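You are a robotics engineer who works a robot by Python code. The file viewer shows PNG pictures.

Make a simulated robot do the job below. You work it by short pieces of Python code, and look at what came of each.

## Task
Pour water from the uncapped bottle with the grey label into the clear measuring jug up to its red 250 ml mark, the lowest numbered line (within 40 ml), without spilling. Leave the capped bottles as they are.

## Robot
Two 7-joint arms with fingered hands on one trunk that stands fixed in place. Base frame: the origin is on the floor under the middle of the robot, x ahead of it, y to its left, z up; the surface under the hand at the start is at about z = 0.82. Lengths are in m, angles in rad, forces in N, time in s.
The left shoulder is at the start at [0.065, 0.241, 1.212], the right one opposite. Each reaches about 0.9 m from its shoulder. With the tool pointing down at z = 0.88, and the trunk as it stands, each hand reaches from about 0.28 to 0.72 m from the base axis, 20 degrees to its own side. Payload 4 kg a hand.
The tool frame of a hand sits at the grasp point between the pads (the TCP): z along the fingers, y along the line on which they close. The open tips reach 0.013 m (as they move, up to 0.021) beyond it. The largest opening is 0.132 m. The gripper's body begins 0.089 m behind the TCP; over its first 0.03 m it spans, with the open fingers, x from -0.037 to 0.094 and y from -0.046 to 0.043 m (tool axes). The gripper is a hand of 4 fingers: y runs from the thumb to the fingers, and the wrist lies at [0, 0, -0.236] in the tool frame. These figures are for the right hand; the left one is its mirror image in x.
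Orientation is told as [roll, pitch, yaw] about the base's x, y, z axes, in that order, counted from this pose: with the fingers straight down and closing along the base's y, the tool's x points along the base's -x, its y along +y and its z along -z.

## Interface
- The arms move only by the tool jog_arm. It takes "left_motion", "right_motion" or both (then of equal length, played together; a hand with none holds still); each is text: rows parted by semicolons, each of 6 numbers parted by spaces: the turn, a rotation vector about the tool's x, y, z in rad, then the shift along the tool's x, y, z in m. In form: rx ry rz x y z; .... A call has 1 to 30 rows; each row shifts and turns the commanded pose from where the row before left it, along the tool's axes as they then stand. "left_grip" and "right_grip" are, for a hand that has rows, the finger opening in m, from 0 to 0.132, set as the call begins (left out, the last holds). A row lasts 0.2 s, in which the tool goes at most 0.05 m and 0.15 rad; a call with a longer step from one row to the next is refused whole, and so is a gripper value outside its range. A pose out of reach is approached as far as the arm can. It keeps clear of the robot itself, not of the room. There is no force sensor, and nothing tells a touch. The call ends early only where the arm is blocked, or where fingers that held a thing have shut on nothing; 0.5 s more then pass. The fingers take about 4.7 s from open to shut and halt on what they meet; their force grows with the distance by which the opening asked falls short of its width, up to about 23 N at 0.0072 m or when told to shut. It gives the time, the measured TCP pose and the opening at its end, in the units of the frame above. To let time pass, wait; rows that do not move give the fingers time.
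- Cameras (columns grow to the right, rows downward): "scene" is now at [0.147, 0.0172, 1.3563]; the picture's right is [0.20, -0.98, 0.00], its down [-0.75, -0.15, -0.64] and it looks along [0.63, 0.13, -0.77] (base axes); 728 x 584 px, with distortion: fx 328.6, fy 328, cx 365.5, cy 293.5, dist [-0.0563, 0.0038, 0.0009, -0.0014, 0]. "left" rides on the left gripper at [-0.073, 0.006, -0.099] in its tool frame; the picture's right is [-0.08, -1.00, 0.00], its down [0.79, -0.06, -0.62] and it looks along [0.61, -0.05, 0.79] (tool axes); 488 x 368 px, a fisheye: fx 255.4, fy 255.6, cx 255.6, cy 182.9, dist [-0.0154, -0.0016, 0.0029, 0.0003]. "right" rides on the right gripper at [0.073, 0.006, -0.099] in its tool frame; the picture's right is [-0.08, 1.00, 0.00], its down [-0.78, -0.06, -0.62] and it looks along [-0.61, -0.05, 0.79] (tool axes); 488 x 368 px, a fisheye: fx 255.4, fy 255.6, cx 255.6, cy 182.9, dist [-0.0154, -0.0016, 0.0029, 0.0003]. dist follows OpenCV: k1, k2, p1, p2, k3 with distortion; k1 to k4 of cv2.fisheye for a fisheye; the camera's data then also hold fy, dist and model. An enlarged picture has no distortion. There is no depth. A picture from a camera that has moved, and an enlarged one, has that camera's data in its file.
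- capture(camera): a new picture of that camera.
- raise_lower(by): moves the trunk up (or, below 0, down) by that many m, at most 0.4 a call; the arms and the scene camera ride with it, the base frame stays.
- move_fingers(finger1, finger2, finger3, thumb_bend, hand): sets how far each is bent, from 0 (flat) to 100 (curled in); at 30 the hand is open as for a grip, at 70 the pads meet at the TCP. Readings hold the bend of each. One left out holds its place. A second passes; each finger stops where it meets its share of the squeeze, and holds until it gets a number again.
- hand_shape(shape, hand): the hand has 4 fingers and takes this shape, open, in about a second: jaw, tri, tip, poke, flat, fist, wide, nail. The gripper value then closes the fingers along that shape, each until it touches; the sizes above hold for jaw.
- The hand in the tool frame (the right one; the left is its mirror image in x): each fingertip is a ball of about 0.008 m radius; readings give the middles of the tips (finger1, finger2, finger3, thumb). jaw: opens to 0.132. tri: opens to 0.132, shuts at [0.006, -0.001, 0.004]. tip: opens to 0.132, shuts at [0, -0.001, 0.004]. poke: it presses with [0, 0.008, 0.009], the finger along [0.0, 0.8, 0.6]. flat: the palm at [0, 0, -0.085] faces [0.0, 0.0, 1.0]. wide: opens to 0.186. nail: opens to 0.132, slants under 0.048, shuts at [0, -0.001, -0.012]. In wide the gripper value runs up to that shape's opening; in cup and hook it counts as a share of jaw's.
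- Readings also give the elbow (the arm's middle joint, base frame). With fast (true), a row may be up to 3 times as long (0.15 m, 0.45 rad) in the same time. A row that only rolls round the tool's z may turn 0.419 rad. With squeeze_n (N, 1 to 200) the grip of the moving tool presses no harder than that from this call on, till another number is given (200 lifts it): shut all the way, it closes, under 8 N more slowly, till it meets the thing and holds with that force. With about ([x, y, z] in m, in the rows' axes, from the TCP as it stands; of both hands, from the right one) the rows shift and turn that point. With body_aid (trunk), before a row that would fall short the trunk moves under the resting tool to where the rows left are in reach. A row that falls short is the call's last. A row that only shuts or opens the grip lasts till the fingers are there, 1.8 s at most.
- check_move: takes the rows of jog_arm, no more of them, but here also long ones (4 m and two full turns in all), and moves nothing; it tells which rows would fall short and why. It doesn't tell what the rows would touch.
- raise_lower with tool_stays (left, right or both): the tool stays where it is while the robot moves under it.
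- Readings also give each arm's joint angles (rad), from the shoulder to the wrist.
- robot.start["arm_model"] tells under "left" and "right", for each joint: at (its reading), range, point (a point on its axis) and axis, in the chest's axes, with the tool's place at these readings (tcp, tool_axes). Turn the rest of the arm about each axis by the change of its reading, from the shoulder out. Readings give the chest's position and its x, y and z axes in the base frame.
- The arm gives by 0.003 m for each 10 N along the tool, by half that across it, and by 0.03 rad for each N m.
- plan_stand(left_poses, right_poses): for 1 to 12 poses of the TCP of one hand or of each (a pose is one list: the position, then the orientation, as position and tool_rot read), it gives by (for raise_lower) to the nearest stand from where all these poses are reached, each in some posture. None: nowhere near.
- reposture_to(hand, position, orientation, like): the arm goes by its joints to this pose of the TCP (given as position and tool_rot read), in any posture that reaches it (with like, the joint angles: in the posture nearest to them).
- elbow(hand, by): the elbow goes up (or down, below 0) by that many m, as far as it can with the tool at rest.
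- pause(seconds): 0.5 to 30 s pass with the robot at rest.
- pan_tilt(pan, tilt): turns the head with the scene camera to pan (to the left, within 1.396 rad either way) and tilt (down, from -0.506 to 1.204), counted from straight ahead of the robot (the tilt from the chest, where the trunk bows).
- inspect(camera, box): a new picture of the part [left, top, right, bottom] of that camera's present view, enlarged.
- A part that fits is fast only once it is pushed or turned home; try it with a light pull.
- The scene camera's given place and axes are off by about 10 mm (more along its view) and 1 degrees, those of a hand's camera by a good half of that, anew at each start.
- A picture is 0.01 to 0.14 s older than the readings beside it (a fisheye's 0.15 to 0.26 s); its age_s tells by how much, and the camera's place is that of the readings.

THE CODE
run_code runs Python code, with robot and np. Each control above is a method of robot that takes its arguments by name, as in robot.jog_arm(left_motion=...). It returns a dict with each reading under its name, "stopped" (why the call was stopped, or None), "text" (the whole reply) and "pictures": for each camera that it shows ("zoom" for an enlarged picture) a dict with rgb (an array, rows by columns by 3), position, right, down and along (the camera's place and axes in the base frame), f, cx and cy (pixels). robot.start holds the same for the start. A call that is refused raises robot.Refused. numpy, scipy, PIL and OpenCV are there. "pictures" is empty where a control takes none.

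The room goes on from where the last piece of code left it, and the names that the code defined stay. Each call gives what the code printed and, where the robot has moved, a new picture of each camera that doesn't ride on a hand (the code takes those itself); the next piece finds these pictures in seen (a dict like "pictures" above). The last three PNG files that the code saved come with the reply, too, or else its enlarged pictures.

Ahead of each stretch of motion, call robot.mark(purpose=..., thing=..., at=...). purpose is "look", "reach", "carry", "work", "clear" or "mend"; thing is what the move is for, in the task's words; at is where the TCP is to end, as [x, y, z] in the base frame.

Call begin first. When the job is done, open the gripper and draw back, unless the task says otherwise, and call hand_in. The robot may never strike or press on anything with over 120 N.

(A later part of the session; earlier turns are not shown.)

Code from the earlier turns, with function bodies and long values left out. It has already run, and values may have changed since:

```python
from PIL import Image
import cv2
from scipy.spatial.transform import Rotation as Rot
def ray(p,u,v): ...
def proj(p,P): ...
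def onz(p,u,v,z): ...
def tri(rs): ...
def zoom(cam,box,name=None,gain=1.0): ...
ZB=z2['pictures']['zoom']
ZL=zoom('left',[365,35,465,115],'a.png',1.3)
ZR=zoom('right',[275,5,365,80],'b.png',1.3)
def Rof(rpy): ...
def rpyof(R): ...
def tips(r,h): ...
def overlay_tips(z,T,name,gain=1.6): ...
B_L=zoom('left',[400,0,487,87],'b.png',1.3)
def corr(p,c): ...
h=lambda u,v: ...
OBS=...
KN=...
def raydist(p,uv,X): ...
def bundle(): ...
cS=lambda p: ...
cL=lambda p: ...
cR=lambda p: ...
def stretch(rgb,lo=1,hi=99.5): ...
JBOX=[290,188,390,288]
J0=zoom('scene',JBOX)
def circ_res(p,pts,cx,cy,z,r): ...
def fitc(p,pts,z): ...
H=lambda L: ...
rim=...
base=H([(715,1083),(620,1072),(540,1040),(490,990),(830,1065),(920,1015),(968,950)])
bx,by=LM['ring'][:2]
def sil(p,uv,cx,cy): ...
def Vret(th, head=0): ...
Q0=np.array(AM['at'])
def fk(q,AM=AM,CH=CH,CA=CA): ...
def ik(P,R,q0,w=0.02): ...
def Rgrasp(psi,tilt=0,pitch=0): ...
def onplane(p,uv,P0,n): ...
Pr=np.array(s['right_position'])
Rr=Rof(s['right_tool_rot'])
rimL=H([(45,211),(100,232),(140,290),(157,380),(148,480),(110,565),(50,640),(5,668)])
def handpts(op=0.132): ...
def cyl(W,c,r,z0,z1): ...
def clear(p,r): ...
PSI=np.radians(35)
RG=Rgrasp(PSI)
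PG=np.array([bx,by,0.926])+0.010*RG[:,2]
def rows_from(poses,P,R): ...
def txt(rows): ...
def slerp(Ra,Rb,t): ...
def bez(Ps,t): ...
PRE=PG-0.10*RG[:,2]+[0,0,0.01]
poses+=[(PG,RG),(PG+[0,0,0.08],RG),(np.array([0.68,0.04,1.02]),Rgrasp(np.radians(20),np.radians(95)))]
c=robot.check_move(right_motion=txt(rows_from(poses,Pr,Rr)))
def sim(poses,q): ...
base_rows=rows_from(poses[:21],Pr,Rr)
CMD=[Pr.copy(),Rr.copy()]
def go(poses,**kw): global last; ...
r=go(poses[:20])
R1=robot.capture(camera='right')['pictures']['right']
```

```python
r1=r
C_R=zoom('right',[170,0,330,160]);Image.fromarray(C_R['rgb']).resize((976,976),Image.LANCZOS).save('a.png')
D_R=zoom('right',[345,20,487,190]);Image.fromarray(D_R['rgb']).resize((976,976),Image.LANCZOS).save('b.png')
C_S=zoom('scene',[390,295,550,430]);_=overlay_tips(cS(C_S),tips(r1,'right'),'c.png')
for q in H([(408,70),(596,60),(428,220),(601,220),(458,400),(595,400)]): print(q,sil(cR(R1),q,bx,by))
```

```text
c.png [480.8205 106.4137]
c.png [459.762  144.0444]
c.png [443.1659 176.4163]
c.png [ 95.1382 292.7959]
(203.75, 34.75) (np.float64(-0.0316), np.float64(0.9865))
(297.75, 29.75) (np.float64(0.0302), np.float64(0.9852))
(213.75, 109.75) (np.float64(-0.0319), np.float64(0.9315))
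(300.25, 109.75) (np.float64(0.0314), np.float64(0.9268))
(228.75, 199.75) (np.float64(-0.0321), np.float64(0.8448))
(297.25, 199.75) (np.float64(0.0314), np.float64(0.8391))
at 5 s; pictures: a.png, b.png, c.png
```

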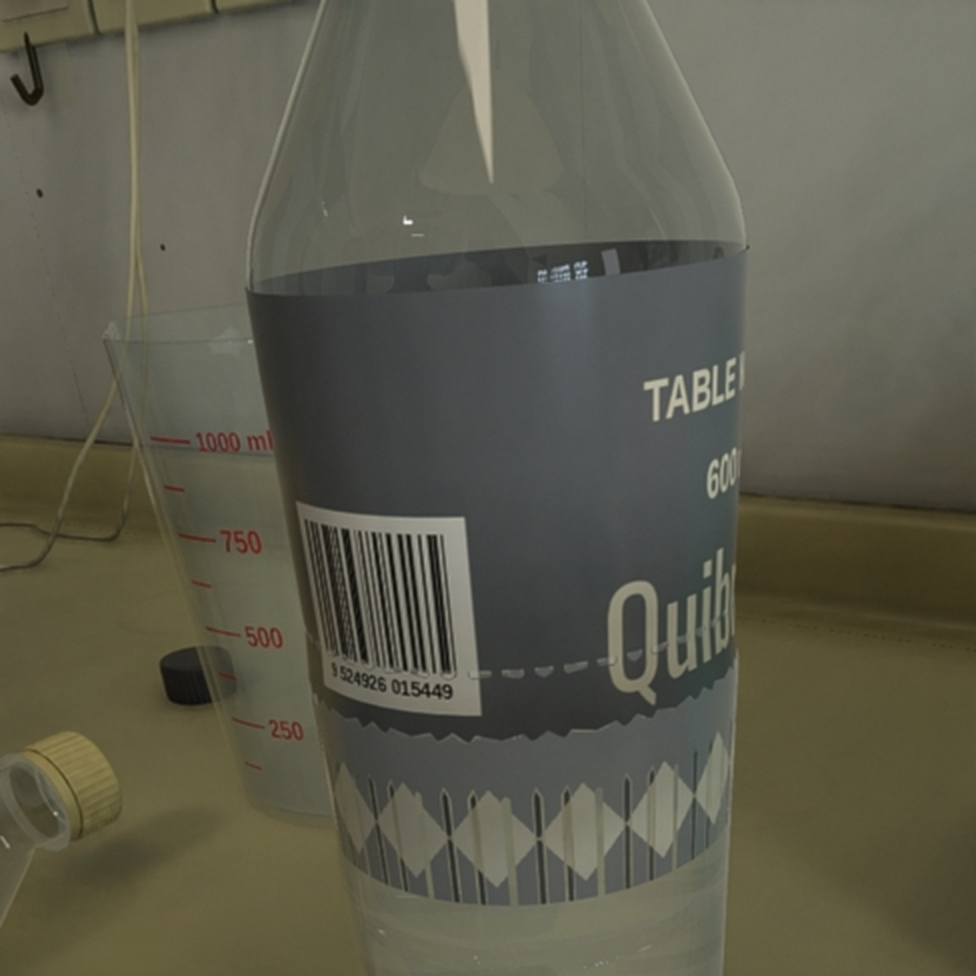

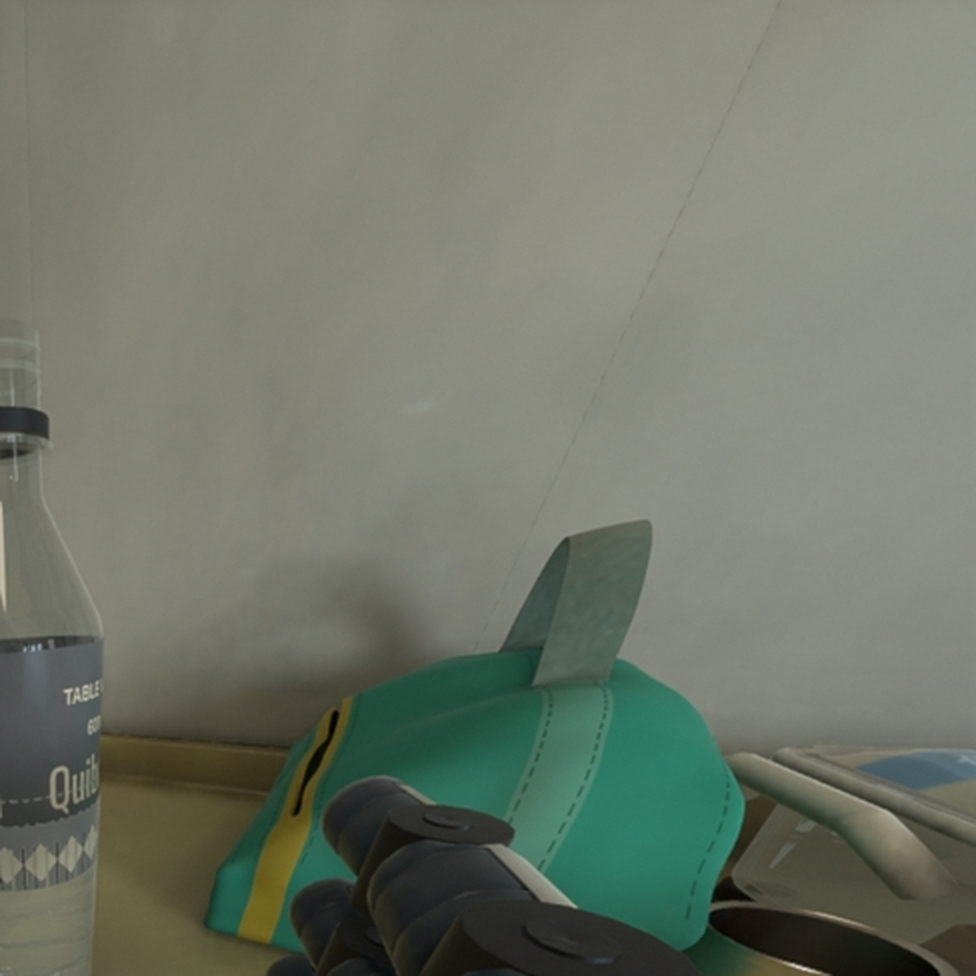

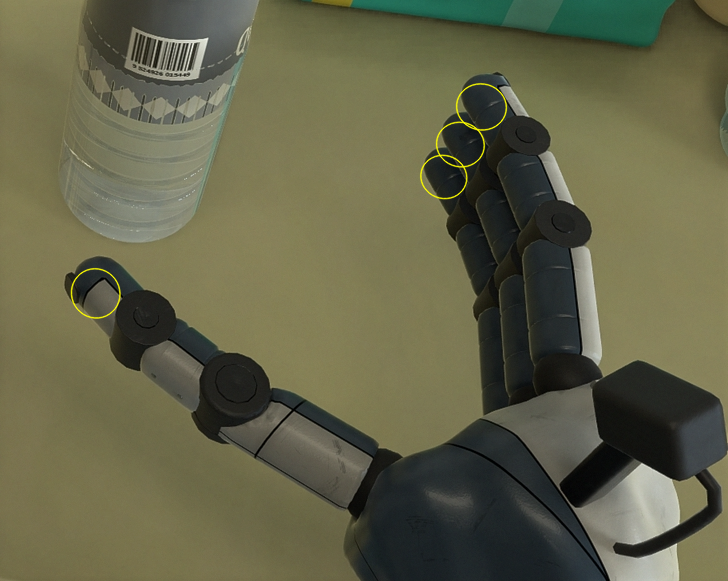

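```python
OBS['t250'].append((2,C_R,h(286,731)));OBS['t500'].append((2,C_R,h(264,637)))
OBS['zip0'].append((2,D_R,h(298,813)));OBS['strap'].append((2,D_R,h(533,686)));OBS['ystripe'].append((2,D_R,h(255,941)))
OBS['bcTR']=[(0,ZB,h(793,639)),(2,C_R,h(465,518))];OBS['bcBR']=[(0,ZB,h(772,731)),(2,C_R,h(481,715))];OBS['bcTL']=[(0,ZB,h(626,616)),(2,C_R,h(297,502))]
OBS['t1000']=[(0,J0,h(674,623)),(2,C_R,h(219,441))];OBS['l250']=[(0,J0,h(661,963)),(2,C_R,h(263,726))]
T1=tips(r1,'right')
KN+=[(0,C_S,(486,98),T1[0]),(0,C_S,(465,136),T1[1]),(0,C_S,(448,170),T1[2]),(0,C_S,(101,283),T1[3])]
CAL,LM=bundle()
bx,by=LM['ring'][:2]
print('spout',tri([ray(cS(J0),*h(240,285)),ray(cR(C_R),*h(106,333))]))
for z in (0.82,0.825,0.83): print('base',z,fitc(cS(J0),base,z))
for z in (0.965,0.97,0.975): 
    c=fitc(cS(J0),rim,z)[0];print(z,c,np.round(circ_res(cL(B_L),rimL,c[0],c[1],z,c[2]),4))
print('mouth',tri([ray(cS(ZB),400,71),ray(cL(ZL),316,338),ray(cR(ZR),304,333)]))
for q in H([(322,0),(648,0),(280,130),(715,130),(252,225),(742,200),(247,288),(748,248),(300,600),(738,600),(360,950),(730,950)]): print(q,sil(cR(C_R),q,bx,by))
for q in H([(38,330),(41,390),(43,470),(45,500)]): print(q,sil(cR(D_R),q,bx,by))
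```

```text
[[-0.0098  0.0001  0.0103 -0.0054 -0.0032 -0.001 ]
 [-0.0025  0.0034  0.0038 -0.0111 -0.01    0.0054]
 [-0.0012  0.0007  0.0157 -0.0038  0.003  -0.0042]] 28.094539807777775
x [0.4442 0.2724 0.8815] [0.001  0.001  0.0017] [np.float64(0.3), np.float64(0.2), np.float64(0.4)]
R [0.473  0.2768 0.8826] [0.0011 0.001  0.0016] [np.float64(0.2), np.float64(0.2), np.float64(0.3)]
d1 [0.4337 0.3393 0.8831] [0.001  0.0012 0.0017] [np.float64(0.3), np.float64(0.1), np.float64(0.3)]
d2 [0.4336 0.353  0.8856] [0.001  0.0013 0.0017] [np.float64(0.1), np.float64(0.1), np.float64(0.2)]
d3 [0.3636 0.3396 0.8819] [0.0009 0.0013 0.0019] [np.float64(0.4), np.float64(0.2), np.float64(0.5)]
zip0 [ 0.6394 -0.0842  0.8951] [0.0014 0.0004 0.0012] [np.float64(0.5), np.float64(0.0), np.float64(0.2), np.float64(0.5)]
zip1 [ 0.8404 -0.0797  0.9145] [0.0045 0.0009 0.0034] [np.float64(0.9), np.float64(0.8)]
lid [ 0.5693 -0.2888  0.8508] [0.0018 0.0011 0.0023] [np.float64(0.2), np.float64(0.6), np.float64(2.2)]
leaf [ 0.7028 -0.3244  0.9057] [0.0027 0.0017 0.0026] [np.float64(0.0), np.float64(0.0)]
strap [ 0.7184 -0.1649  0.9478] [0.0016 0.0006 0.0011] [np.float64(0.7), np.float64(0.6), np.float64(0.8), np.float64(0.6)]
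cup [ 0.6602 -0.2844  0.8663] [0.0023 0.0013 0.0026] [np.float64(0.3), np.float64(0.3)]
stripe [ 0.6157 -0.1773  0.8254] [0.0019 0.0008 0.0024] [np.float64(0.2), np.float64(0.2)]
ystripe [ 0.6137 -0.0854  0.8229] [0.0017 0.0005 0.002 ] [np.float64(1.1), np.float64(0.3), np.float64(0.6)]
ring [0.4904 0.0015 1.0349] [0.0009 0.0005 0.0011] [np.float64(0.3), np.float64(0.2), np.float64(0.3)]
t250 [0.5981 0.1782 0.86  ] [0.0013 0.001  0.0015] [np.float64(0.1), np.float64(0.4), np.float64(0.3)]
t500 [0.5961 0.1775 0.8904] [0.0013 0.001  0.0013] [np.float64(0.3), np.float64(0.4), np.float64(0.2)]
bcTR [ 0.4633 -0.0117  0.9667] [0.0011 0.0006 0.001 ] [np.float64(0.3), np.float64(0.3)]
bcBR [ 0.4621 -0.0121  0.9436] [0.0011 0.0006 0.0011] [np.float64(0.2), np.float64(0.2)]
bcTL [0.4626 0.0149 0.9668] [0.001  0.0006 0.001 ] [np.float64(0.2), np.float64(0.2)]
t1000 [0.5932 0.1767 0.9445] [0.0015 0.001  0.0012] [np.float64(0.5), np.float64(0.4)]
l250 [0.5954 0.1861 0.8612] [0.0015 0.0011 0.0015] [np.float64(0.2), np.float64(0.2)]
[np.float64(0.3), np.float64(0.5), np.float64(0.0), np.float64(2.0), np.float64(0.6), np.float64(1.2), np.float64(1.6), np.float64(1.4), np.float64(0.8), np.float64(1.7), np.float64(0.6), np.float64(0.4), np.float64(0.8), np.float64(0.8), np.float64(0.7), np.float64(0.8), np.float64(1.3), np.float64(0.7)]
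spout (array([0.6324, 0.2612, 0.9669]), [np.float64(0.0019276554391510475), np.float64(0.0019276554391511548)])
base 0.82 (array([0.654 , 0.1926, 0.0511]), np.float64(0.0004082406280288553))
base 0.825 (array([0.6492, 0.191 , 0.0506]), np.float64(0.0004043773625126493))
base 0.83 (array([0.6445, 0.1895, 0.0502]), np.float64(0.00040051409724724957))
0.965 [0.6519 0.1924 0.0603] [-0.0035 -0.0035 -0.0028 -0.0013  0.0016  0.0006  0.0003  0.    ]
0.97 [0.6454 0.1902 0.0595] [ 0.002   0.0006 -0.0007 -0.0018 -0.0015 -0.0043 -0.0058 -0.0061]
0.975 [0.6389 0.1881 0.0588] [ 0.0076  0.0051  0.0019 -0.0016 -0.0039 -0.0089 -0.0119 -0.0121]
mouth (array([0.4907, 0.0015, 1.0475]), [np.float64(0.0004259378927785024), np.float64(0.0004504879993325955), np.float64(3.832438185786334e-05)])
(160.75, -0.25) (np.float64(-0.0172), np.float64(1.0143))
(323.75, -0.25) (np.float64(0.0191), np.float64(1.0118))
(139.75, 64.75) (np.float64(-0.024), np.float64(1.0036))
(357.25, 64.75) (np.float64(0.0267), np.float64(1.0))
(125.75, 112.25) (np.float64(-0.029), np.float64(0.9951))
(370.75, 99.75) (np.float64(0.0301), np.float64(0.9933))
(123.25, 143.75) (np.float64(-0.0309), np.float64(0.989))
(373.75, 123.75) (np.float64(0.031), np.float64(0.9886))
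(149.75, 299.75) (np.float64(-0.0314), np.float64(0.9525))
(368.75, 299.75) (np.float64(0.0315), np.float64(0.9476))
(179.75, 474.75) (np.float64(-0.0321), np.float64(0.8948))
(364.75, 474.75) (np.float64(0.0326), np.float64(0.8894))
(18.75, 164.75) (np.float64(0.0127), np.float64(1.0499))
(20.25, 194.75) (np.float64(0.0131), np.float64(1.0407))
(21.25, 234.75) (np.float64(0.0131), np.float64(1.0269))
(22.25, 249.75) (np.float64(0.0134), np.float64(1.0211))
at 5 s; pictures: none, as the robot has not moved
```

```python
JC=np.array([0.651,0.192]);JZ=0.966;JR=0.060;ZM=1.0485
PG=np.array([bx,by,0.925])+0.010*RG[:,2]+0.001*RG[:,1]
P0=CMD[0].copy()
go([(P0+(PG-P0)*t,RG) for t in (0.15,0.42,0.70,0.91,1.0)],right_grip=0.096)
r2=go([(PG,RG)]*2,right_grip=0.0,squeeze_n=18)
print(r2['right_fingertips'],r2['right_bend'])
R2=robot.capture(camera='right')['pictures']['right']
Image.fromarray(stretch(R2['rgb'])).resize((976,736),Image.LANCZOS).save('a.png')
G_S=zoom('scene',[365,235,510,375],'b.png',1.7)
```

```text
t 6.4 stopped None pos [0.4984 0.0059 0.9256] err [-0.0008 -0.0005  0.0006] rot err(tool) [-0.0003  0.0008 -0.0002] open 0.0961
q [0.278, 0.574, 2.133, 2.068, -0.901, 0.49, -0.208] elbow [0.1474, -0.4031, 0.9203] chest [0.0441, 0.0004, 1.2133]
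t 9.2 stopped None pos [0.4988 0.0062 0.9258] err [-0.0004 -0.0002  0.0008] rot err(tool) [-0.0023  0.0017 -0.0007] open 0.05
q [0.281, 0.574, 2.131, 2.068, -0.899, 0.492, -0.209] elbow [0.1474, -0.4031, 0.9203] chest [0.0442, 0.0004, 1.2132]
[[0.0238, 0.0305, 0.0047], [-0.0001, 0.0308, 0.0048], [-0.0229, 0.0314, 0.0042], [-0.0001, -0.0361, 0.0036]] [56.0, 56.0, 56.0, 53.0]
at 9 s; pictures: scene, a.png, b.png
```

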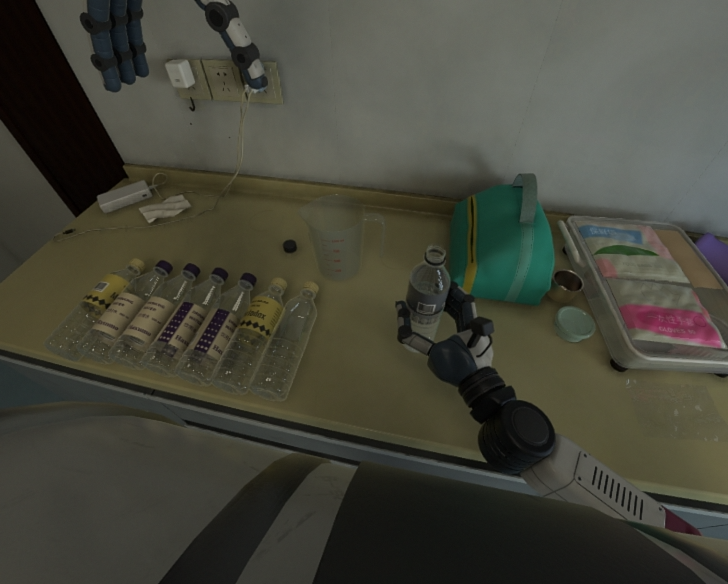

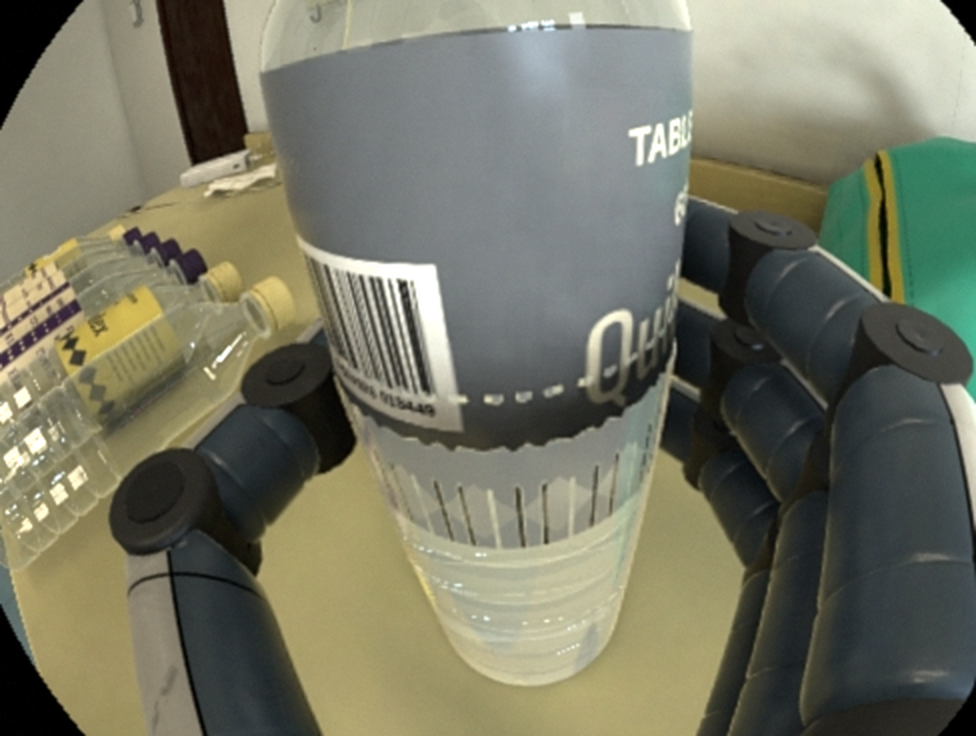

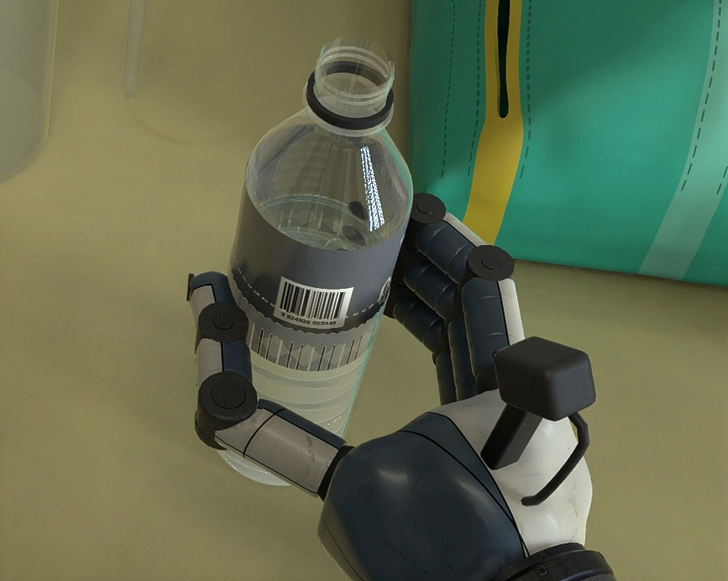

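```python
print('ring pred',proj(cS(G_S),LM['ring']),'now',onz(cS(G_S),350,97,LM['ring'][2]))
for n,a,b in (('bcTR',(351,289),(437,265)),('bcBR',(342,328),(463,429)),('bcTL',(281,277),(298,238))):
    print(n,LM[n],tri([ray(cS(G_S),*a),ray(cR(R2),*h(*b))]),proj(cR(R2),LM[n])*2,proj(cS(G_S),LM[n]))
for q in H([(262,75),(692,35),(335,370),(674,340),(425,600),(628,580)]): print(q,sil(cR(R2),q,bx,by))
```

```text
ring pred [[348.498   91.6114]] now [0.4879 0.0008 1.0349]
bcTR [ 0.4633 -0.0117  0.9667] (array([ 0.4627, -0.0124,  0.9656]), [np.float64(3.0351367427976697e-05), np.float64(3.0351367428243414e-05)]) [[434.5826 252.1939]] [[349.8539 285.5024]]
bcBR [ 0.4621 -0.0121  0.9436] (array([ 0.4619, -0.0127,  0.9429]), [np.float64(2.631053231534994e-05), np.float64(2.6310532315389204e-05)]) [[459.3459 421.6567]] [[340.7199 326.222 ]]
bcTL [0.4626 0.0149 0.9668] (array([0.4623, 0.0131, 0.9656]), [np.float64(0.0006691693867120011), np.float64(0.0006691693867119228)]) [[293.3102 222.7081]] [[275.8445 275.0389]]
(130.75, 37.25) (np.float64(-0.0305), np.float64(0.9882))
(345.75, 17.25) (np.float64(0.0297), np.float64(0.9879))
(167.25, 184.75) (np.float64(-0.0314), np.float64(0.9405))
(336.75, 169.75) (np.float64(0.0302), np.float64(0.9393))
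(212.25, 299.75) (np.float64(-0.0326), np.float64(0.8592))
(313.75, 289.75) (np.float64(0.0302), np.float64(0.8562))
at 9 s; pictures: none, as the robot has not moved
```

```python
from scipy.interpolate import CubicSpline,PchipInterpolator
LIP=np.array([0.123,-0.0125,-0.011]);PSP=np.radians(30);U=np.array([-np.sin(PSP),np.cos(PSP),0])
lipz=PchipInterpolator([50,60,70,80,90,100],[1.085,1.056,1.028,1.005,0.997,0.995])
lipd=PchipInterpolator([50,60,70,80,90,100],[0.055,0.036,0.026,0.022,0.022,0.022])
def pourpose(deg):
    R=Rgrasp(PSP,np.radians(deg));L=np.r_[JC,lipz(deg)]-lipd(deg)*U
    return L-R@LIP,R
a=np.linspace(0,2*np.pi,24,endpoint=False)
BP=np.array([(0.123-d,r*np.cos(t),-0.011+r*np.sin(t)) for d in np.linspace(0,0.228,58) for r in [np.interp(d,[0,.010,.012,.018,.02,.027,.055,.06,.228],[.013,.013,.016,.016,.013,.0135,.030,.032,.032])] for t in a])
HD=np.array([0.2,-0.98]);
JH=np.array([np.r_[JC+HD*d+np.array([0.98,0.2])*w,z] for w in (-.011,0,.011) for d,z in [(x,0.961) for x in np.linspace(.06,.10,6)]+[(0.102,z) for z in np.linspace(.85,.95,10)]])
def clear2(p,r):
    W=np.vstack([p+HP2[:,:3]@r.T,p+BP@r.T]);rad=np.r_[HP2[:,3],np.zeros(len(BP))]
    dj=(cyl(W,JC,JR,.82,JZ)-rad).min();dh=(np.linalg.norm(W[:,None]-JH[None],axis=2)-rad[:,None]).min()
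    dbag=(np.linalg.norm(np.maximum(0,np.maximum(np.array([.60,-.26,.82])-W,W-np.array([.86,-.055,.93]))),axis=1)-rad).min()
    return np.round([dj,dh,dbag,(W[:,2]-rad).min()-0.821,W[:,0].max()],3)
HP2=handpts(0.06);HP2[14,1]=-0.058
P60,R60=pourpose(60)
N=20;carry=[]
for i in range(1,N+1):
    t=i/N;e=t*t*(3-2*t)
    p=bez([PG,PG+[0,0,0.08],P60+[-0.09,-0.05,0.005],P60],e)
    k=np.clip((t-0.25)/0.75,0,1);k=k*k*(3-2*k)
    carry.append((p,Rgrasp(PSI+(PSP-PSI)*e,np.radians(60*k))))
    print(i,p,round(60*k,1),clear2(*carry[-1]))
print(np.abs(rows_from(carry,*CMD)).max(0))
for d in (60,65,70,75,80,85,90,95): print(d,pourpose(d)[0],clear2(*pourpose(d)))
print(robot.check_move(right_motion=txt(rows_from(carry+[pourpose(d) for d in (68,76,84,92,98)],*CMD)))['text'])
```

```text
1 [0.4992 0.0064 0.9267] 0.0 [0.15  0.158 0.069 0.001 0.532]
2 [0.4995 0.0064 0.9315] 0.0 [0.149 0.158 0.069 0.006 0.532]
3 [0.5008 0.0066 0.9388] 0.0 [0.148 0.157 0.068 0.013 0.534]
4 [0.5037 0.0068 0.9476] 0.0 [0.146 0.155 0.065 0.022 0.536]
5 [0.5091 0.0074 0.9573] 0.0 [0.141 0.15  0.061 0.031 0.542]
6 [0.5176 0.0084 0.967 ] 0.8 [0.134 0.144 0.056 0.041 0.55 ]
7 [0.5294 0.0099 0.9763] 2.9 [0.125 0.133 0.051 0.049 0.562]
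8 [0.5446 0.0121 0.9845] 6.2 [0.113 0.119 0.046 0.056 0.578]
9 [0.5628 0.015  0.9915] 10.5 [0.101 0.103 0.029 0.061 0.597]
10 [0.5833 0.0188 0.997 ] 15.6 [0.087 0.086 0.015 0.066 0.621]
11 [0.6054 0.0234 1.0012] 21.1 [0.074 0.065 0.01  0.071 0.648]
12 [0.6279 0.0288 1.004 ] 27.0 [0.063 0.044 0.008 0.075 0.675]
13 [0.6501 0.0348 1.0057] 33.0 [0.055 0.026 0.007 0.079 0.701]
14 [0.6708 0.0413 1.0065] 38.9 [0.05  0.017 0.01  0.084 0.726]
15 [0.6894 0.0479 1.0067] 44.4 [0.05  0.015 0.015 0.088 0.747]
16 [0.7053 0.0543 1.0065] 49.5 [0.052 0.015 0.02  0.093 0.766]
17 [0.7179 0.06   1.0061] 53.8 [0.051 0.01  0.025 0.097 0.78 ]
18 [0.7272 0.0645 1.0057] 57.1 [0.05  0.01  0.029 0.101 0.791]
19 [0.7329 0.0676 1.0054] 59.2 [0.047 0.009 0.031 0.103 0.797]
20 [0.7349 0.0687 1.0053] 60.0 [0.046 0.009 0.032 0.104 0.8  ]
[0.0064 0.0035 0.1046 0.0098 0.0089 0.022 ]
60 [0.7349 0.0687 1.0053] [0.046 0.009 0.032 0.104 0.8  ]
65 [0.7339 0.0703 1.0009] [0.036 0.011 0.031 0.107 0.801]
70 [0.7335 0.0712 0.9977] [0.028 0.014 0.031 0.107 0.801]
75 [0.7332 0.0716 0.9951] [0.021 0.018 0.029 0.103 0.802]
80 [0.7332 0.0717 0.996 ] [0.018 0.016 0.03  0.103 0.803]
85 [0.7333 0.0714 1.0016] [0.019 0.017 0.034 0.108 0.804]
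90 [0.733  0.0719 1.0095] [0.02  0.019 0.041 0.116 0.804]
95 [0.7322 0.0733 1.0188] [0.023 0.023 0.05  0.125 0.803]
every row is in reach
right fingertips at the last pose, as now bent (base frame): [[0.722, 0.1, 1.052], [0.734, 0.081, 1.055], [0.745, 0.061, 1.058], [0.737, 0.072, 0.989]]
at 9 s; pictures: scene
```

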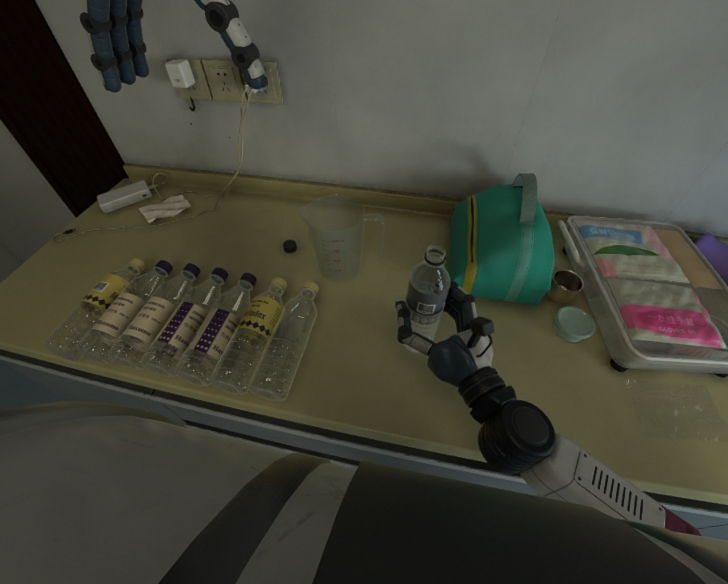

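```python
lipz=PchipInterpolator([50,60,70,80,90,100],[1.105,1.076,1.041,1.010,0.999,0.997])
P60,R60=pourpose(60)
N=20;carry=[]
for i in range(1,N+1):
    t=i/N;e=t*t*(3-2*t)
    p=bez([PG,PG+[0,0,0.115],P60+[-0.10,-0.04,0.012],P60],e)
    k=np.clip((t-0.25)/0.75,0,1);k=k*k*(3-2*k)
    carry.append((p,Rgrasp(PSI+(PSP-PSI)*e,np.radians(60*k))))
cm=np.array([clear2(*c) for c in carry]).min(0);print(cm)
assert cm[:3].min()>0.02
robot.mark(purpose='carry',thing='uncapped bottle with the grey label',at=P60.tolist())
r3=go(carry)
print(r3['right_fingertips'],r3['right_bend'])
R3=robot.capture(camera='right')['pictures']['right']
Image.fromarray(stretch(R3['rgb'])).resize((976,736),Image.LANCZOS).save('a.png')
E_S=zoom('scene',[290,145,470,290]);Image.fromarray(stretch(E_S['rgb'])).resize((1456,1162),Image.LANCZOS).save('b.png')
E_L=zoom('left',[350,0,487,90]);Image.fromarray(stretch(E_L['rgb'])).resize((976,976),Image.LANCZOS).save('c.png')
```

```text
[0.05  0.014 0.017 0.001 0.532]
Traceback (most recent call last):
  File "code22", line 11, in <module>
    assert cm[:3].min()>0.02
           ^^^^^^^^^^^^^^^^^
AssertionError
at 9 s; pictures: none, as the robot has not moved
```

```python
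for i,(p,r) in enumerate(carry):
    W=np.vstack([p+HP2[:,:3]@r.T,p+BP@r.T]);rad=np.r_[HP2[:,3],np.zeros(len(BP))]
    k=(np.linalg.norm(W[:,None]-JH[None],axis=2)-rad[:,None]).min(1).argmin()
    print(i,p,clear2(p,r),np.vstack([HP2[:,:3],BP])[k])
```

```text
0 [0.4992 0.0064 0.9275] [0.15  0.158 0.069 0.001 0.532] [0.     0.038  0.0136]
1 [0.4995 0.0065 0.9344] [0.149 0.158 0.069 0.008 0.532] [0.     0.038  0.0136]
2 [0.5007 0.0067 0.9447] [0.148 0.157 0.068 0.019 0.534] [-0.023   0.038   0.0136]
3 [0.5034 0.0071 0.9572] [0.146 0.155 0.066 0.031 0.536] [-0.023   0.038   0.0136]
4 [0.5085 0.008  0.9707] [0.141 0.15  0.064 0.045 0.541] [-0.023   0.038   0.0136]
5 [0.5165 0.0095 0.9841] [0.135 0.144 0.063 0.058 0.549] [-0.101  0.     0.021]
6 [0.5277 0.0116 0.9966] [0.127 0.133 0.064 0.069 0.561] [-0.101  0.     0.021]
7 [0.5422 0.0145 1.0074] [0.118 0.119 0.049 0.079 0.576] [-0.057  0.     0.021]
8 [0.5596 0.0181 1.0162] [0.107 0.104 0.033 0.086 0.594] [-0.065  0.     0.021]
9 [0.5796 0.0225 1.0228] [0.094 0.088 0.019 0.092 0.617] [-0.065  -0.0083  0.0199]
10 [0.6011 0.0276 1.0272] [0.082 0.074 0.017 0.097 0.643] [-0.053  -0.016   0.0167]
11 [0.6235 0.0332 1.0298] [0.071 0.061 0.02  0.101 0.67 ] [ 0.     -0.04    0.0126]
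12 [0.6457 0.0392 1.0308] [0.062 0.045 0.025 0.104 0.697] [ 0.     -0.04    0.0126]
13 [0.6668 0.0453 1.0307] [0.057 0.037 0.029 0.108 0.722] [ 0.     -0.04    0.0126]
14 [0.6861 0.0512 1.0299] [0.055 0.032 0.033 0.111 0.744] [ 0.     -0.043  -0.0118]
15 [0.7027 0.0568 1.0286] [0.054 0.024 0.036 0.115 0.763] [ 0.     -0.058  -0.0464]
16 [0.7163 0.0616 1.0274] [0.051 0.016 0.039 0.119 0.779] [ 0.     -0.058  -0.0464]
17 [0.7264 0.0653 1.0263] [0.05  0.015 0.041 0.121 0.79 ] [ 0.     -0.058  -0.0464]
18 [0.7327 0.0678 1.0256] [0.05  0.014 0.043 0.123 0.797] [ 0.     -0.058  -0.0464]
19 [0.7349 0.0687 1.0253] [0.051 0.014 0.044 0.124 0.8  ] [ 0.     -0.058  -0.0464]
at 9 s; pictures: none, as the robot has not moved
```

```python
PSP=np.radians(37);U=np.array([-np.sin(PSP),np.cos(PSP),0])
P60,R60=pourpose(60)
def mkcarry(P60,N=20):
    carry=[]
    for i in range(1,N+1):
        t=i/N;e=t*t*(3-2*t)
        p=bez([PG,PG+[0,0,0.115],P60+[-0.115,-0.03,0.015],P60],e)
        k=np.clip((t-0.25)/0.75,0,1);k=k*k*(3-2*k)
        carry.append((p,Rgrasp(PSI+(PSP-PSI)*e,np.radians(60*k))))
    return carry
carry=mkcarry(P60)
cm=np.array([clear2(*c) for c in carry]).min(0);print(cm)
for d in (60,65,70,75,80,85,90,95): print(d,pourpose(d)[0],clear2(*pourpose(d)))
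ck=robot.check_move(right_motion=txt(rows_from(carry+[pourpose(d) for d in (68,76,84,92,98)],*CMD)))['text'];print(ck)
assert cm[:3].min()>0.02 and ck.startswith('every row')
robot.mark(purpose='carry',thing='uncapped bottle with the grey label',at=P60.tolist())
r3=go(carry)
print(r3['right_fingertips'],r3['right_bend'])
R3=robot.capture(camera='right')['pictures']['right']
Image.fromarray(stretch(R3['rgb'])).resize((976,736),Image.LANCZOS).save('a.png')
E_S=zoom('scene',[290,145,470,290]);Image.fromarray(stretch(E_S['rgb'])).resize((1456,1162),Image.LANCZOS).save('b.png')
E_L=zoom('left',[350,0,487,90]);Image.fromarray(stretch(E_L['rgb'])).resize((976,976),Image.LANCZOS).save('c.png')
```

```text
[0.047 0.012 0.028 0.001 0.532]
60 [0.7493 0.0798 1.0253] [0.051 0.014 0.048 0.124 0.822]
65 [0.7482 0.0814 1.018 ] [0.052 0.013 0.041 0.124 0.823]
70 [0.7476 0.0821 1.0107] [0.039 0.015 0.034 0.12  0.825]
75 [0.7472 0.0826 1.0037] [0.028 0.019 0.027 0.112 0.825]
80 [0.7472 0.0826 1.001 ] [0.022 0.024 0.025 0.108 0.826]
85 [0.7474 0.0823 1.0046] [0.021 0.024 0.028 0.111 0.827]
90 [0.747  0.0828 1.0115] [0.022 0.025 0.035 0.118 0.827]
95 [0.7461 0.0841 1.0207] [0.025 0.029 0.044 0.127 0.826]
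every row is in reach
right fingertips at the last pose, as now bent (base frame): [[0.733, 0.11, 1.054], [0.746, 0.092, 1.057], [0.76, 0.073, 1.06], [0.75, 0.083, 0.991]]
Traceback (most recent call last):
  File "code24", line 16, in <module>
    assert cm[:3].min()>0.02 and ck.startswith('every row')
           ^^^^^^^^^^^^^^^^^^^^^^^^^^^^^^^^^^^^^^^^^^^^^^^^
AssertionError
at 9 s; pictures: scene
```

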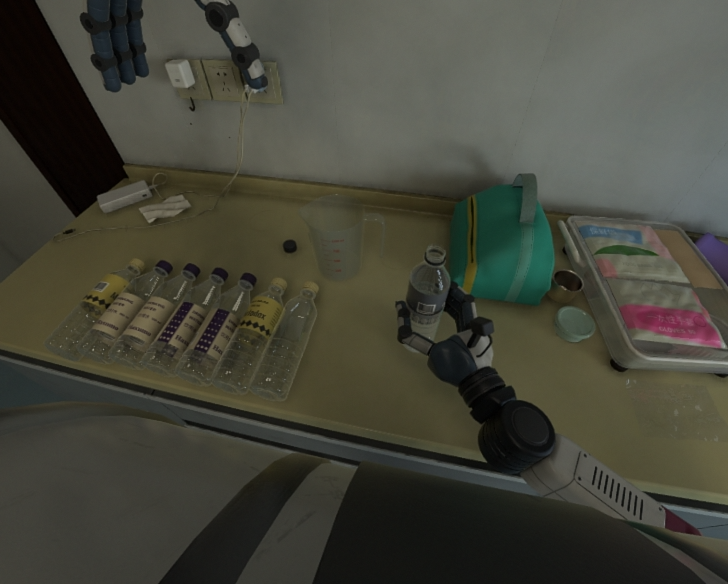

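```python
th=np.array([(0,-0.036,0.004,.011),(0,-0.044,-0.02,.014),(0,-0.057,-0.05,.017),(0,-0.025,-0.09,.016),(0,-0.015,-0.11,.035)])
HP2=np.vstack([handpts(0.06)[:12],handpts(0.06)[16:]]+[a+(b-a)*t for a,b in zip(th[:-1],th[1:]) for t in (0,.33,.66,1)])
for ps in (10,15,20,25,30,35):
    PSP=np.radians(ps);U=np.array([-np.sin(PSP),np.cos(PSP),0])
    print(ps,np.array([clear2(*c) for c in mkcarry(pourpose(60)[0])]).min(0)[:3],[clear2(*pourpose(d))[:3] for d in (65,70,75,80,90)])
```

```text
10 [0.05 0.02 0.02] [array([0.052, 0.016, 0.025]), array([0.039, 0.016, 0.022]), array([0.028, 0.018, 0.02 ]), array([0.022, 0.016, 0.023]), array([0.022, 0.019, 0.05 ])]
15 [0.05  0.016 0.018] [array([0.052, 0.014, 0.028]), array([0.039, 0.015, 0.025]), array([0.028, 0.017, 0.022]), array([0.022, 0.016, 0.024]), array([0.022, 0.019, 0.05 ])]
20 [0.05  0.014 0.017] [array([0.052, 0.012, 0.031]), array([0.039, 0.014, 0.028]), array([0.028, 0.017, 0.026]), array([0.022, 0.016, 0.027]), array([0.022, 0.019, 0.051])]
25 [0.05  0.013 0.018] [array([0.052, 0.012, 0.035]), array([0.039, 0.014, 0.033]), array([0.028, 0.017, 0.03 ]), array([0.022, 0.017, 0.032]), array([0.022, 0.02 , 0.052])]
30 [0.049 0.013 0.021] [array([0.052, 0.012, 0.041]), array([0.039, 0.014, 0.039]), array([0.028, 0.016, 0.036]), array([0.022, 0.02 , 0.034]), array([0.022, 0.021, 0.043])]
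35 [0.048 0.013 0.026] [array([0.052, 0.012, 0.042]), array([0.039, 0.013, 0.035]), array([0.028, 0.017, 0.029]), array([0.022, 0.022, 0.026]), array([0.022, 0.024, 0.036])]
at 9 s; pictures: none, as the robot has not moved
```

```python
PSP=np.radians(35);U=np.array([-np.sin(PSP),np.cos(PSP),0])
lipz=PchipInterpolator([50,60,70,75,80,85,90,100],[1.118,1.091,1.054,1.032,1.012,1.003,0.999,0.997])
P60,R60=pourpose(60);carry=mkcarry(P60)
cm=np.array([clear2(*c) for c in carry]).min(0);print(cm)
for d in (60,65,70,75,80,85,90,95): print(d,pourpose(d)[0],clear2(*pourpose(d)))
assert cm[:3].min()>0.02
robot.mark(purpose='carry',thing='uncapped bottle with the grey label',at=P60.tolist())
r3=go(carry)
print(r3['right_fingertips'],r3['right_bend'])
R3=robot.capture(camera='right')['pictures']['right']
Image.fromarray(stretch(R3['rgb'])).resize((976,736),Image.LANCZOS).save('a.png')
E_S=zoom('scene',[290,135,470,290]);Image.fromarray(stretch(E_S['rgb'])).resize((1456,1162),Image.LANCZOS).save('b.png')
E_L=zoom('left',[350,0,487,90]);Image.fromarray(stretch(E_L['rgb'])).resize((976,976),Image.LANCZOS).save('c.png')
```

```text
[0.053 0.023 0.028 0.001 0.532]
60 [0.7453 0.0764 1.0403] [0.054 0.023 0.06  0.139 0.816]
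65 [0.7442 0.078  1.033 ] [0.053 0.018 0.056 0.139 0.817]
70 [0.7437 0.0788 1.0237] [0.052 0.016 0.048 0.132 0.818]
75 [0.7434 0.0793 1.0122] [0.036 0.017 0.037 0.119 0.819]
80 [0.7434 0.0793 1.003 ] [0.023 0.022 0.028 0.109 0.82 ]
85 [0.7435 0.079  1.0047] [0.021 0.023 0.03  0.11  0.821]
90 [0.7432 0.0795 1.0115] [0.022 0.024 0.036 0.117 0.821]
95 [0.7423 0.0808 1.0207] [0.025 0.028 0.046 0.126 0.819]
t 13.7 stopped None pos [0.7457 0.0773 1.0386] err [ 0.0004  0.0009 -0.0017] rot err(tool) [-0.0007 -0.0009  0.0014] open 0.0495
q [1.166, 0.311, 1.761, 1.389, -0.531, 0.436, -0.944] elbow [0.3703, -0.3183, 1.0671] chest [0.0447, 0.0004, 1.2133]
[[0.0238, 0.0305, 0.0047], [-0.0001, 0.0308, 0.0048], [-0.0229, 0.0314, 0.0042], [0.0002, -0.0363, 0.0028]] [56.0, 56.0, 56.0, 53.0]
at 14 s; pictures: scene, a.png, b.png, c.png
```

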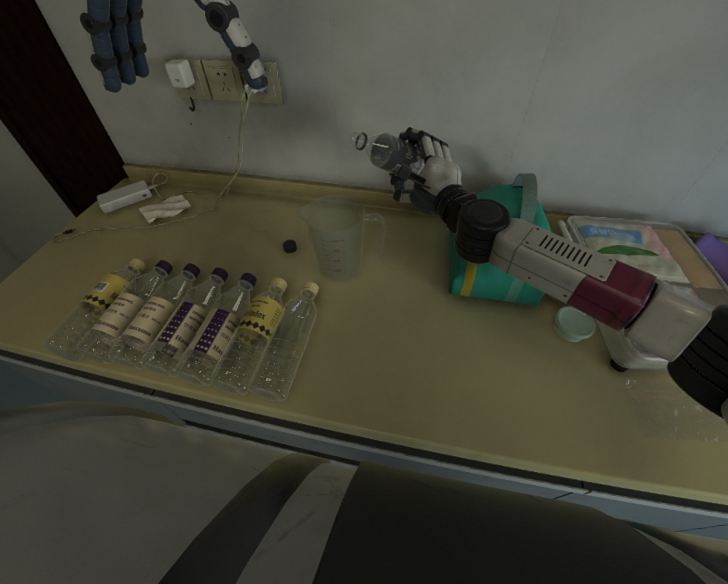

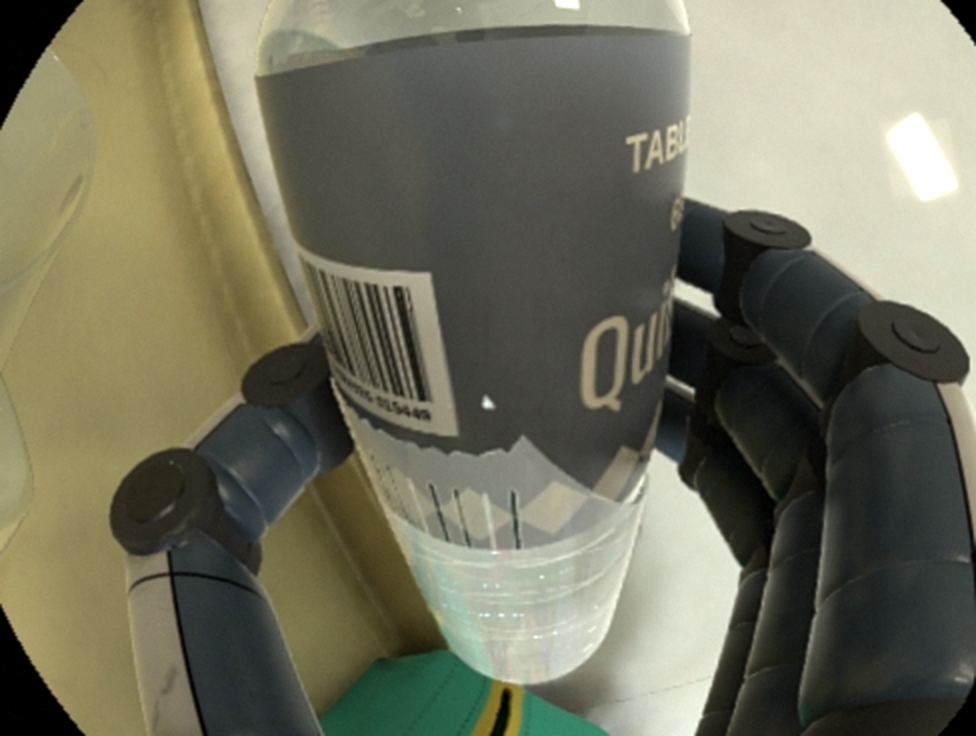

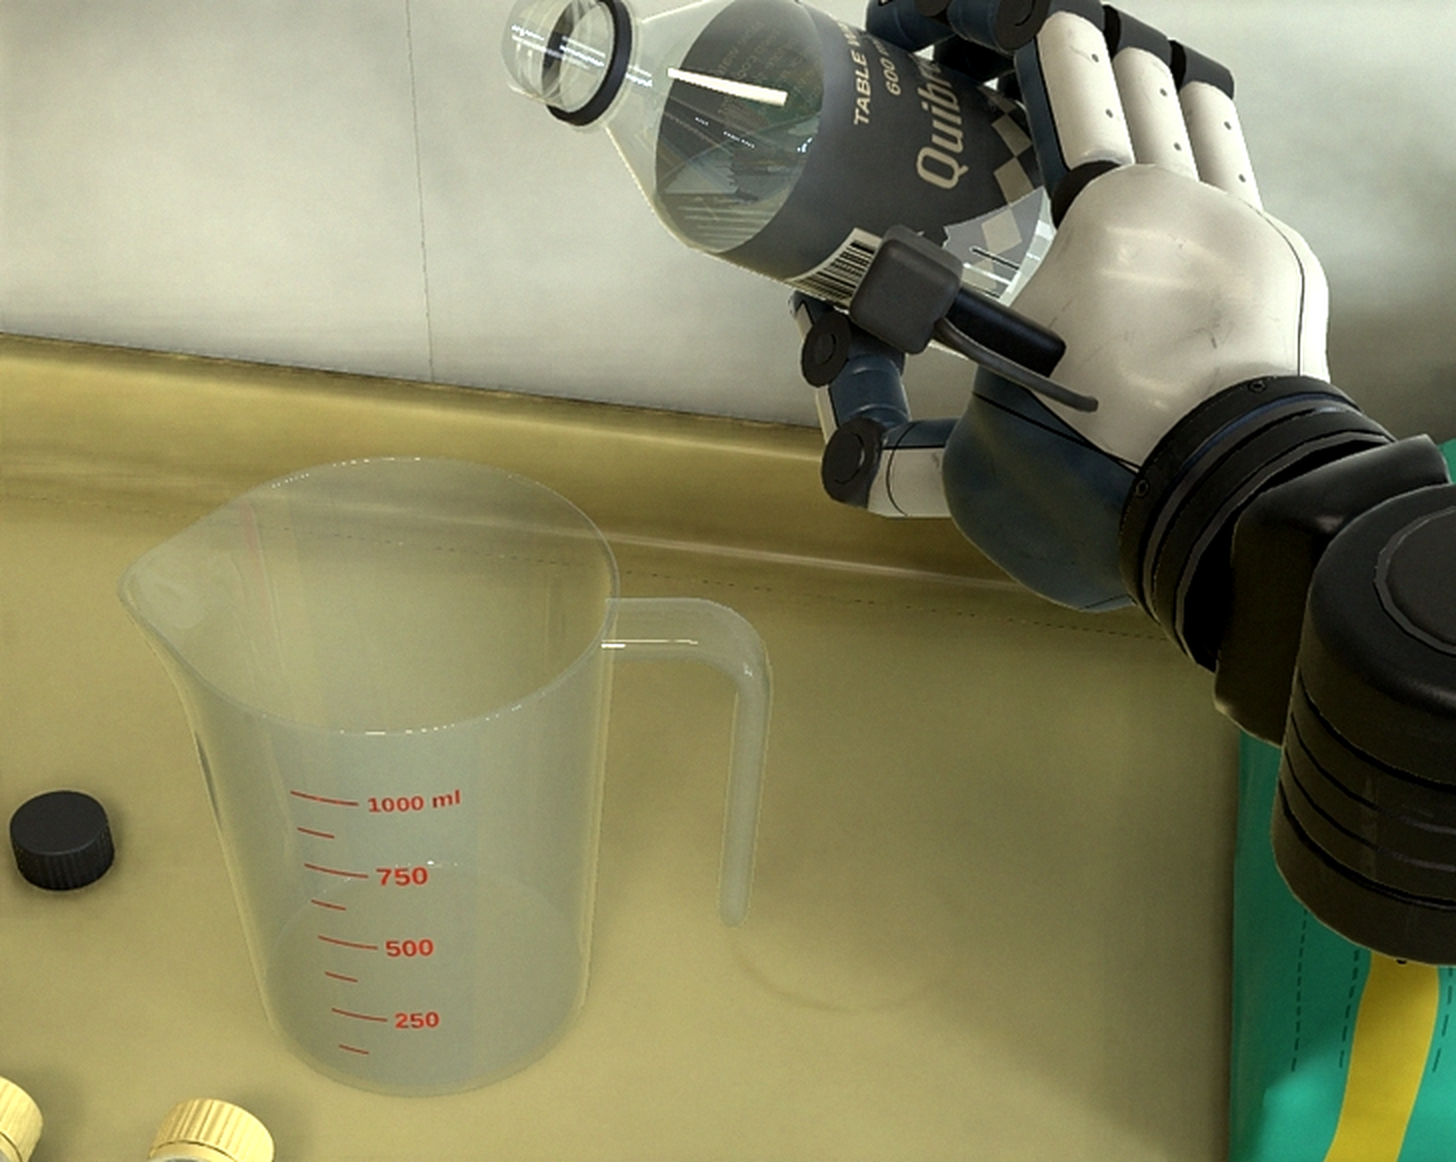

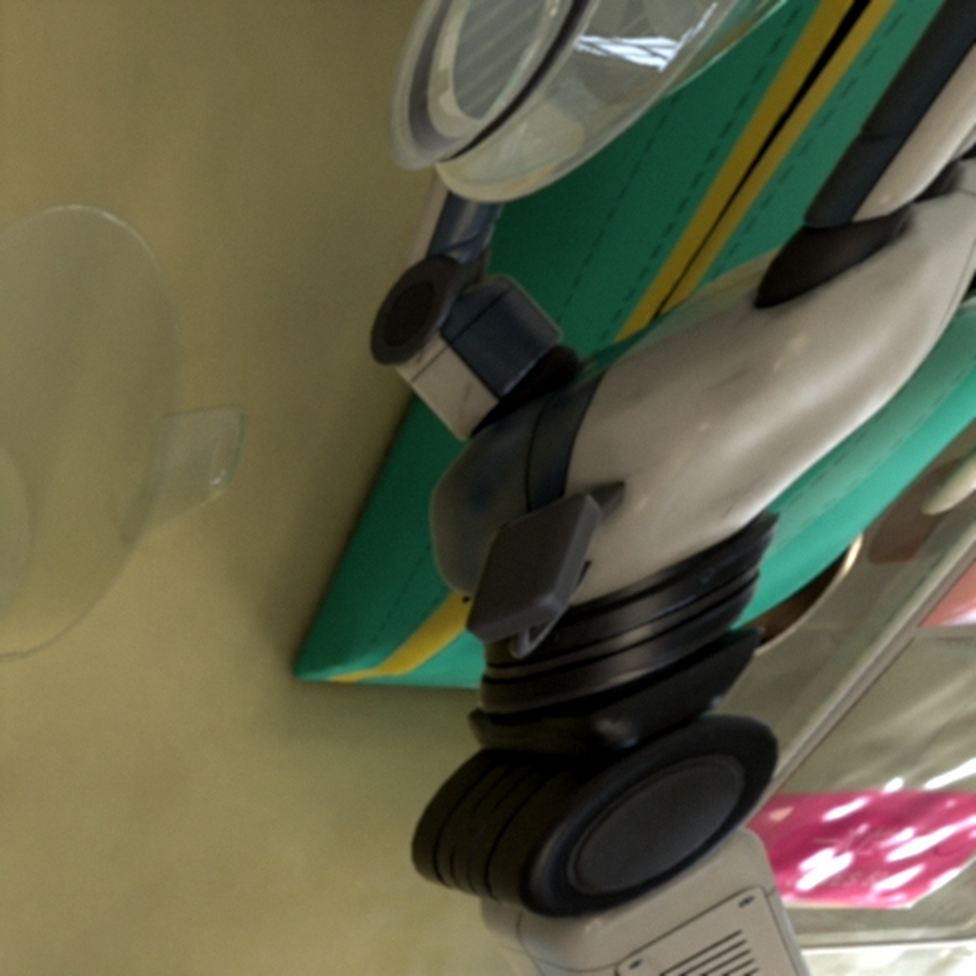

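```python
def ring3(c,a,b,r,n=60):
    t=np.linspace(0,2*np.pi,n);return c+r*(np.outer(np.cos(t),a)+np.outer(np.sin(t),b))
def draw(z,curves,name,sc=2):
    im=np.array(Image.fromarray(stretch(z['rgb'])).resize((z['rgb'].shape[1]*sc,z['rgb'].shape[0]*sc),Image.LANCZOS))
    for c,col in curves:
        uv=(proj(z,c)+.5)*sc-.5
        cv2.polylines(im,[np.round(uv*16).astype(np.int32)],False,col,1,cv2.LINE_AA,4)
    Image.fromarray(im).save(name)
def model_curves(r):
    P=np.array(r['right_position']);R=Rof(r['right_tool_rot'])
    return [(ring3(P+R@[0.123,0,-0.011],R[:,1],R[:,2],0.0127),(255,0,0)),(ring3(P+R@[0.064,0,-0.011],R[:,1],R[:,2],0.031),(255,0,0)),(ring3(np.r_[JC,JZ],[1,0,0],[0,1,0],JR),(0,0,255))]
E_S=zoom('scene',[290,115,450,250])
draw(cS(E_S),model_curves(r3),'a.png');draw(cL(E_L),model_curves(r3),'b.png')
J1=zoom('scene',JBOX)
```

```text
at 14 s; pictures: a.png, b.png
```

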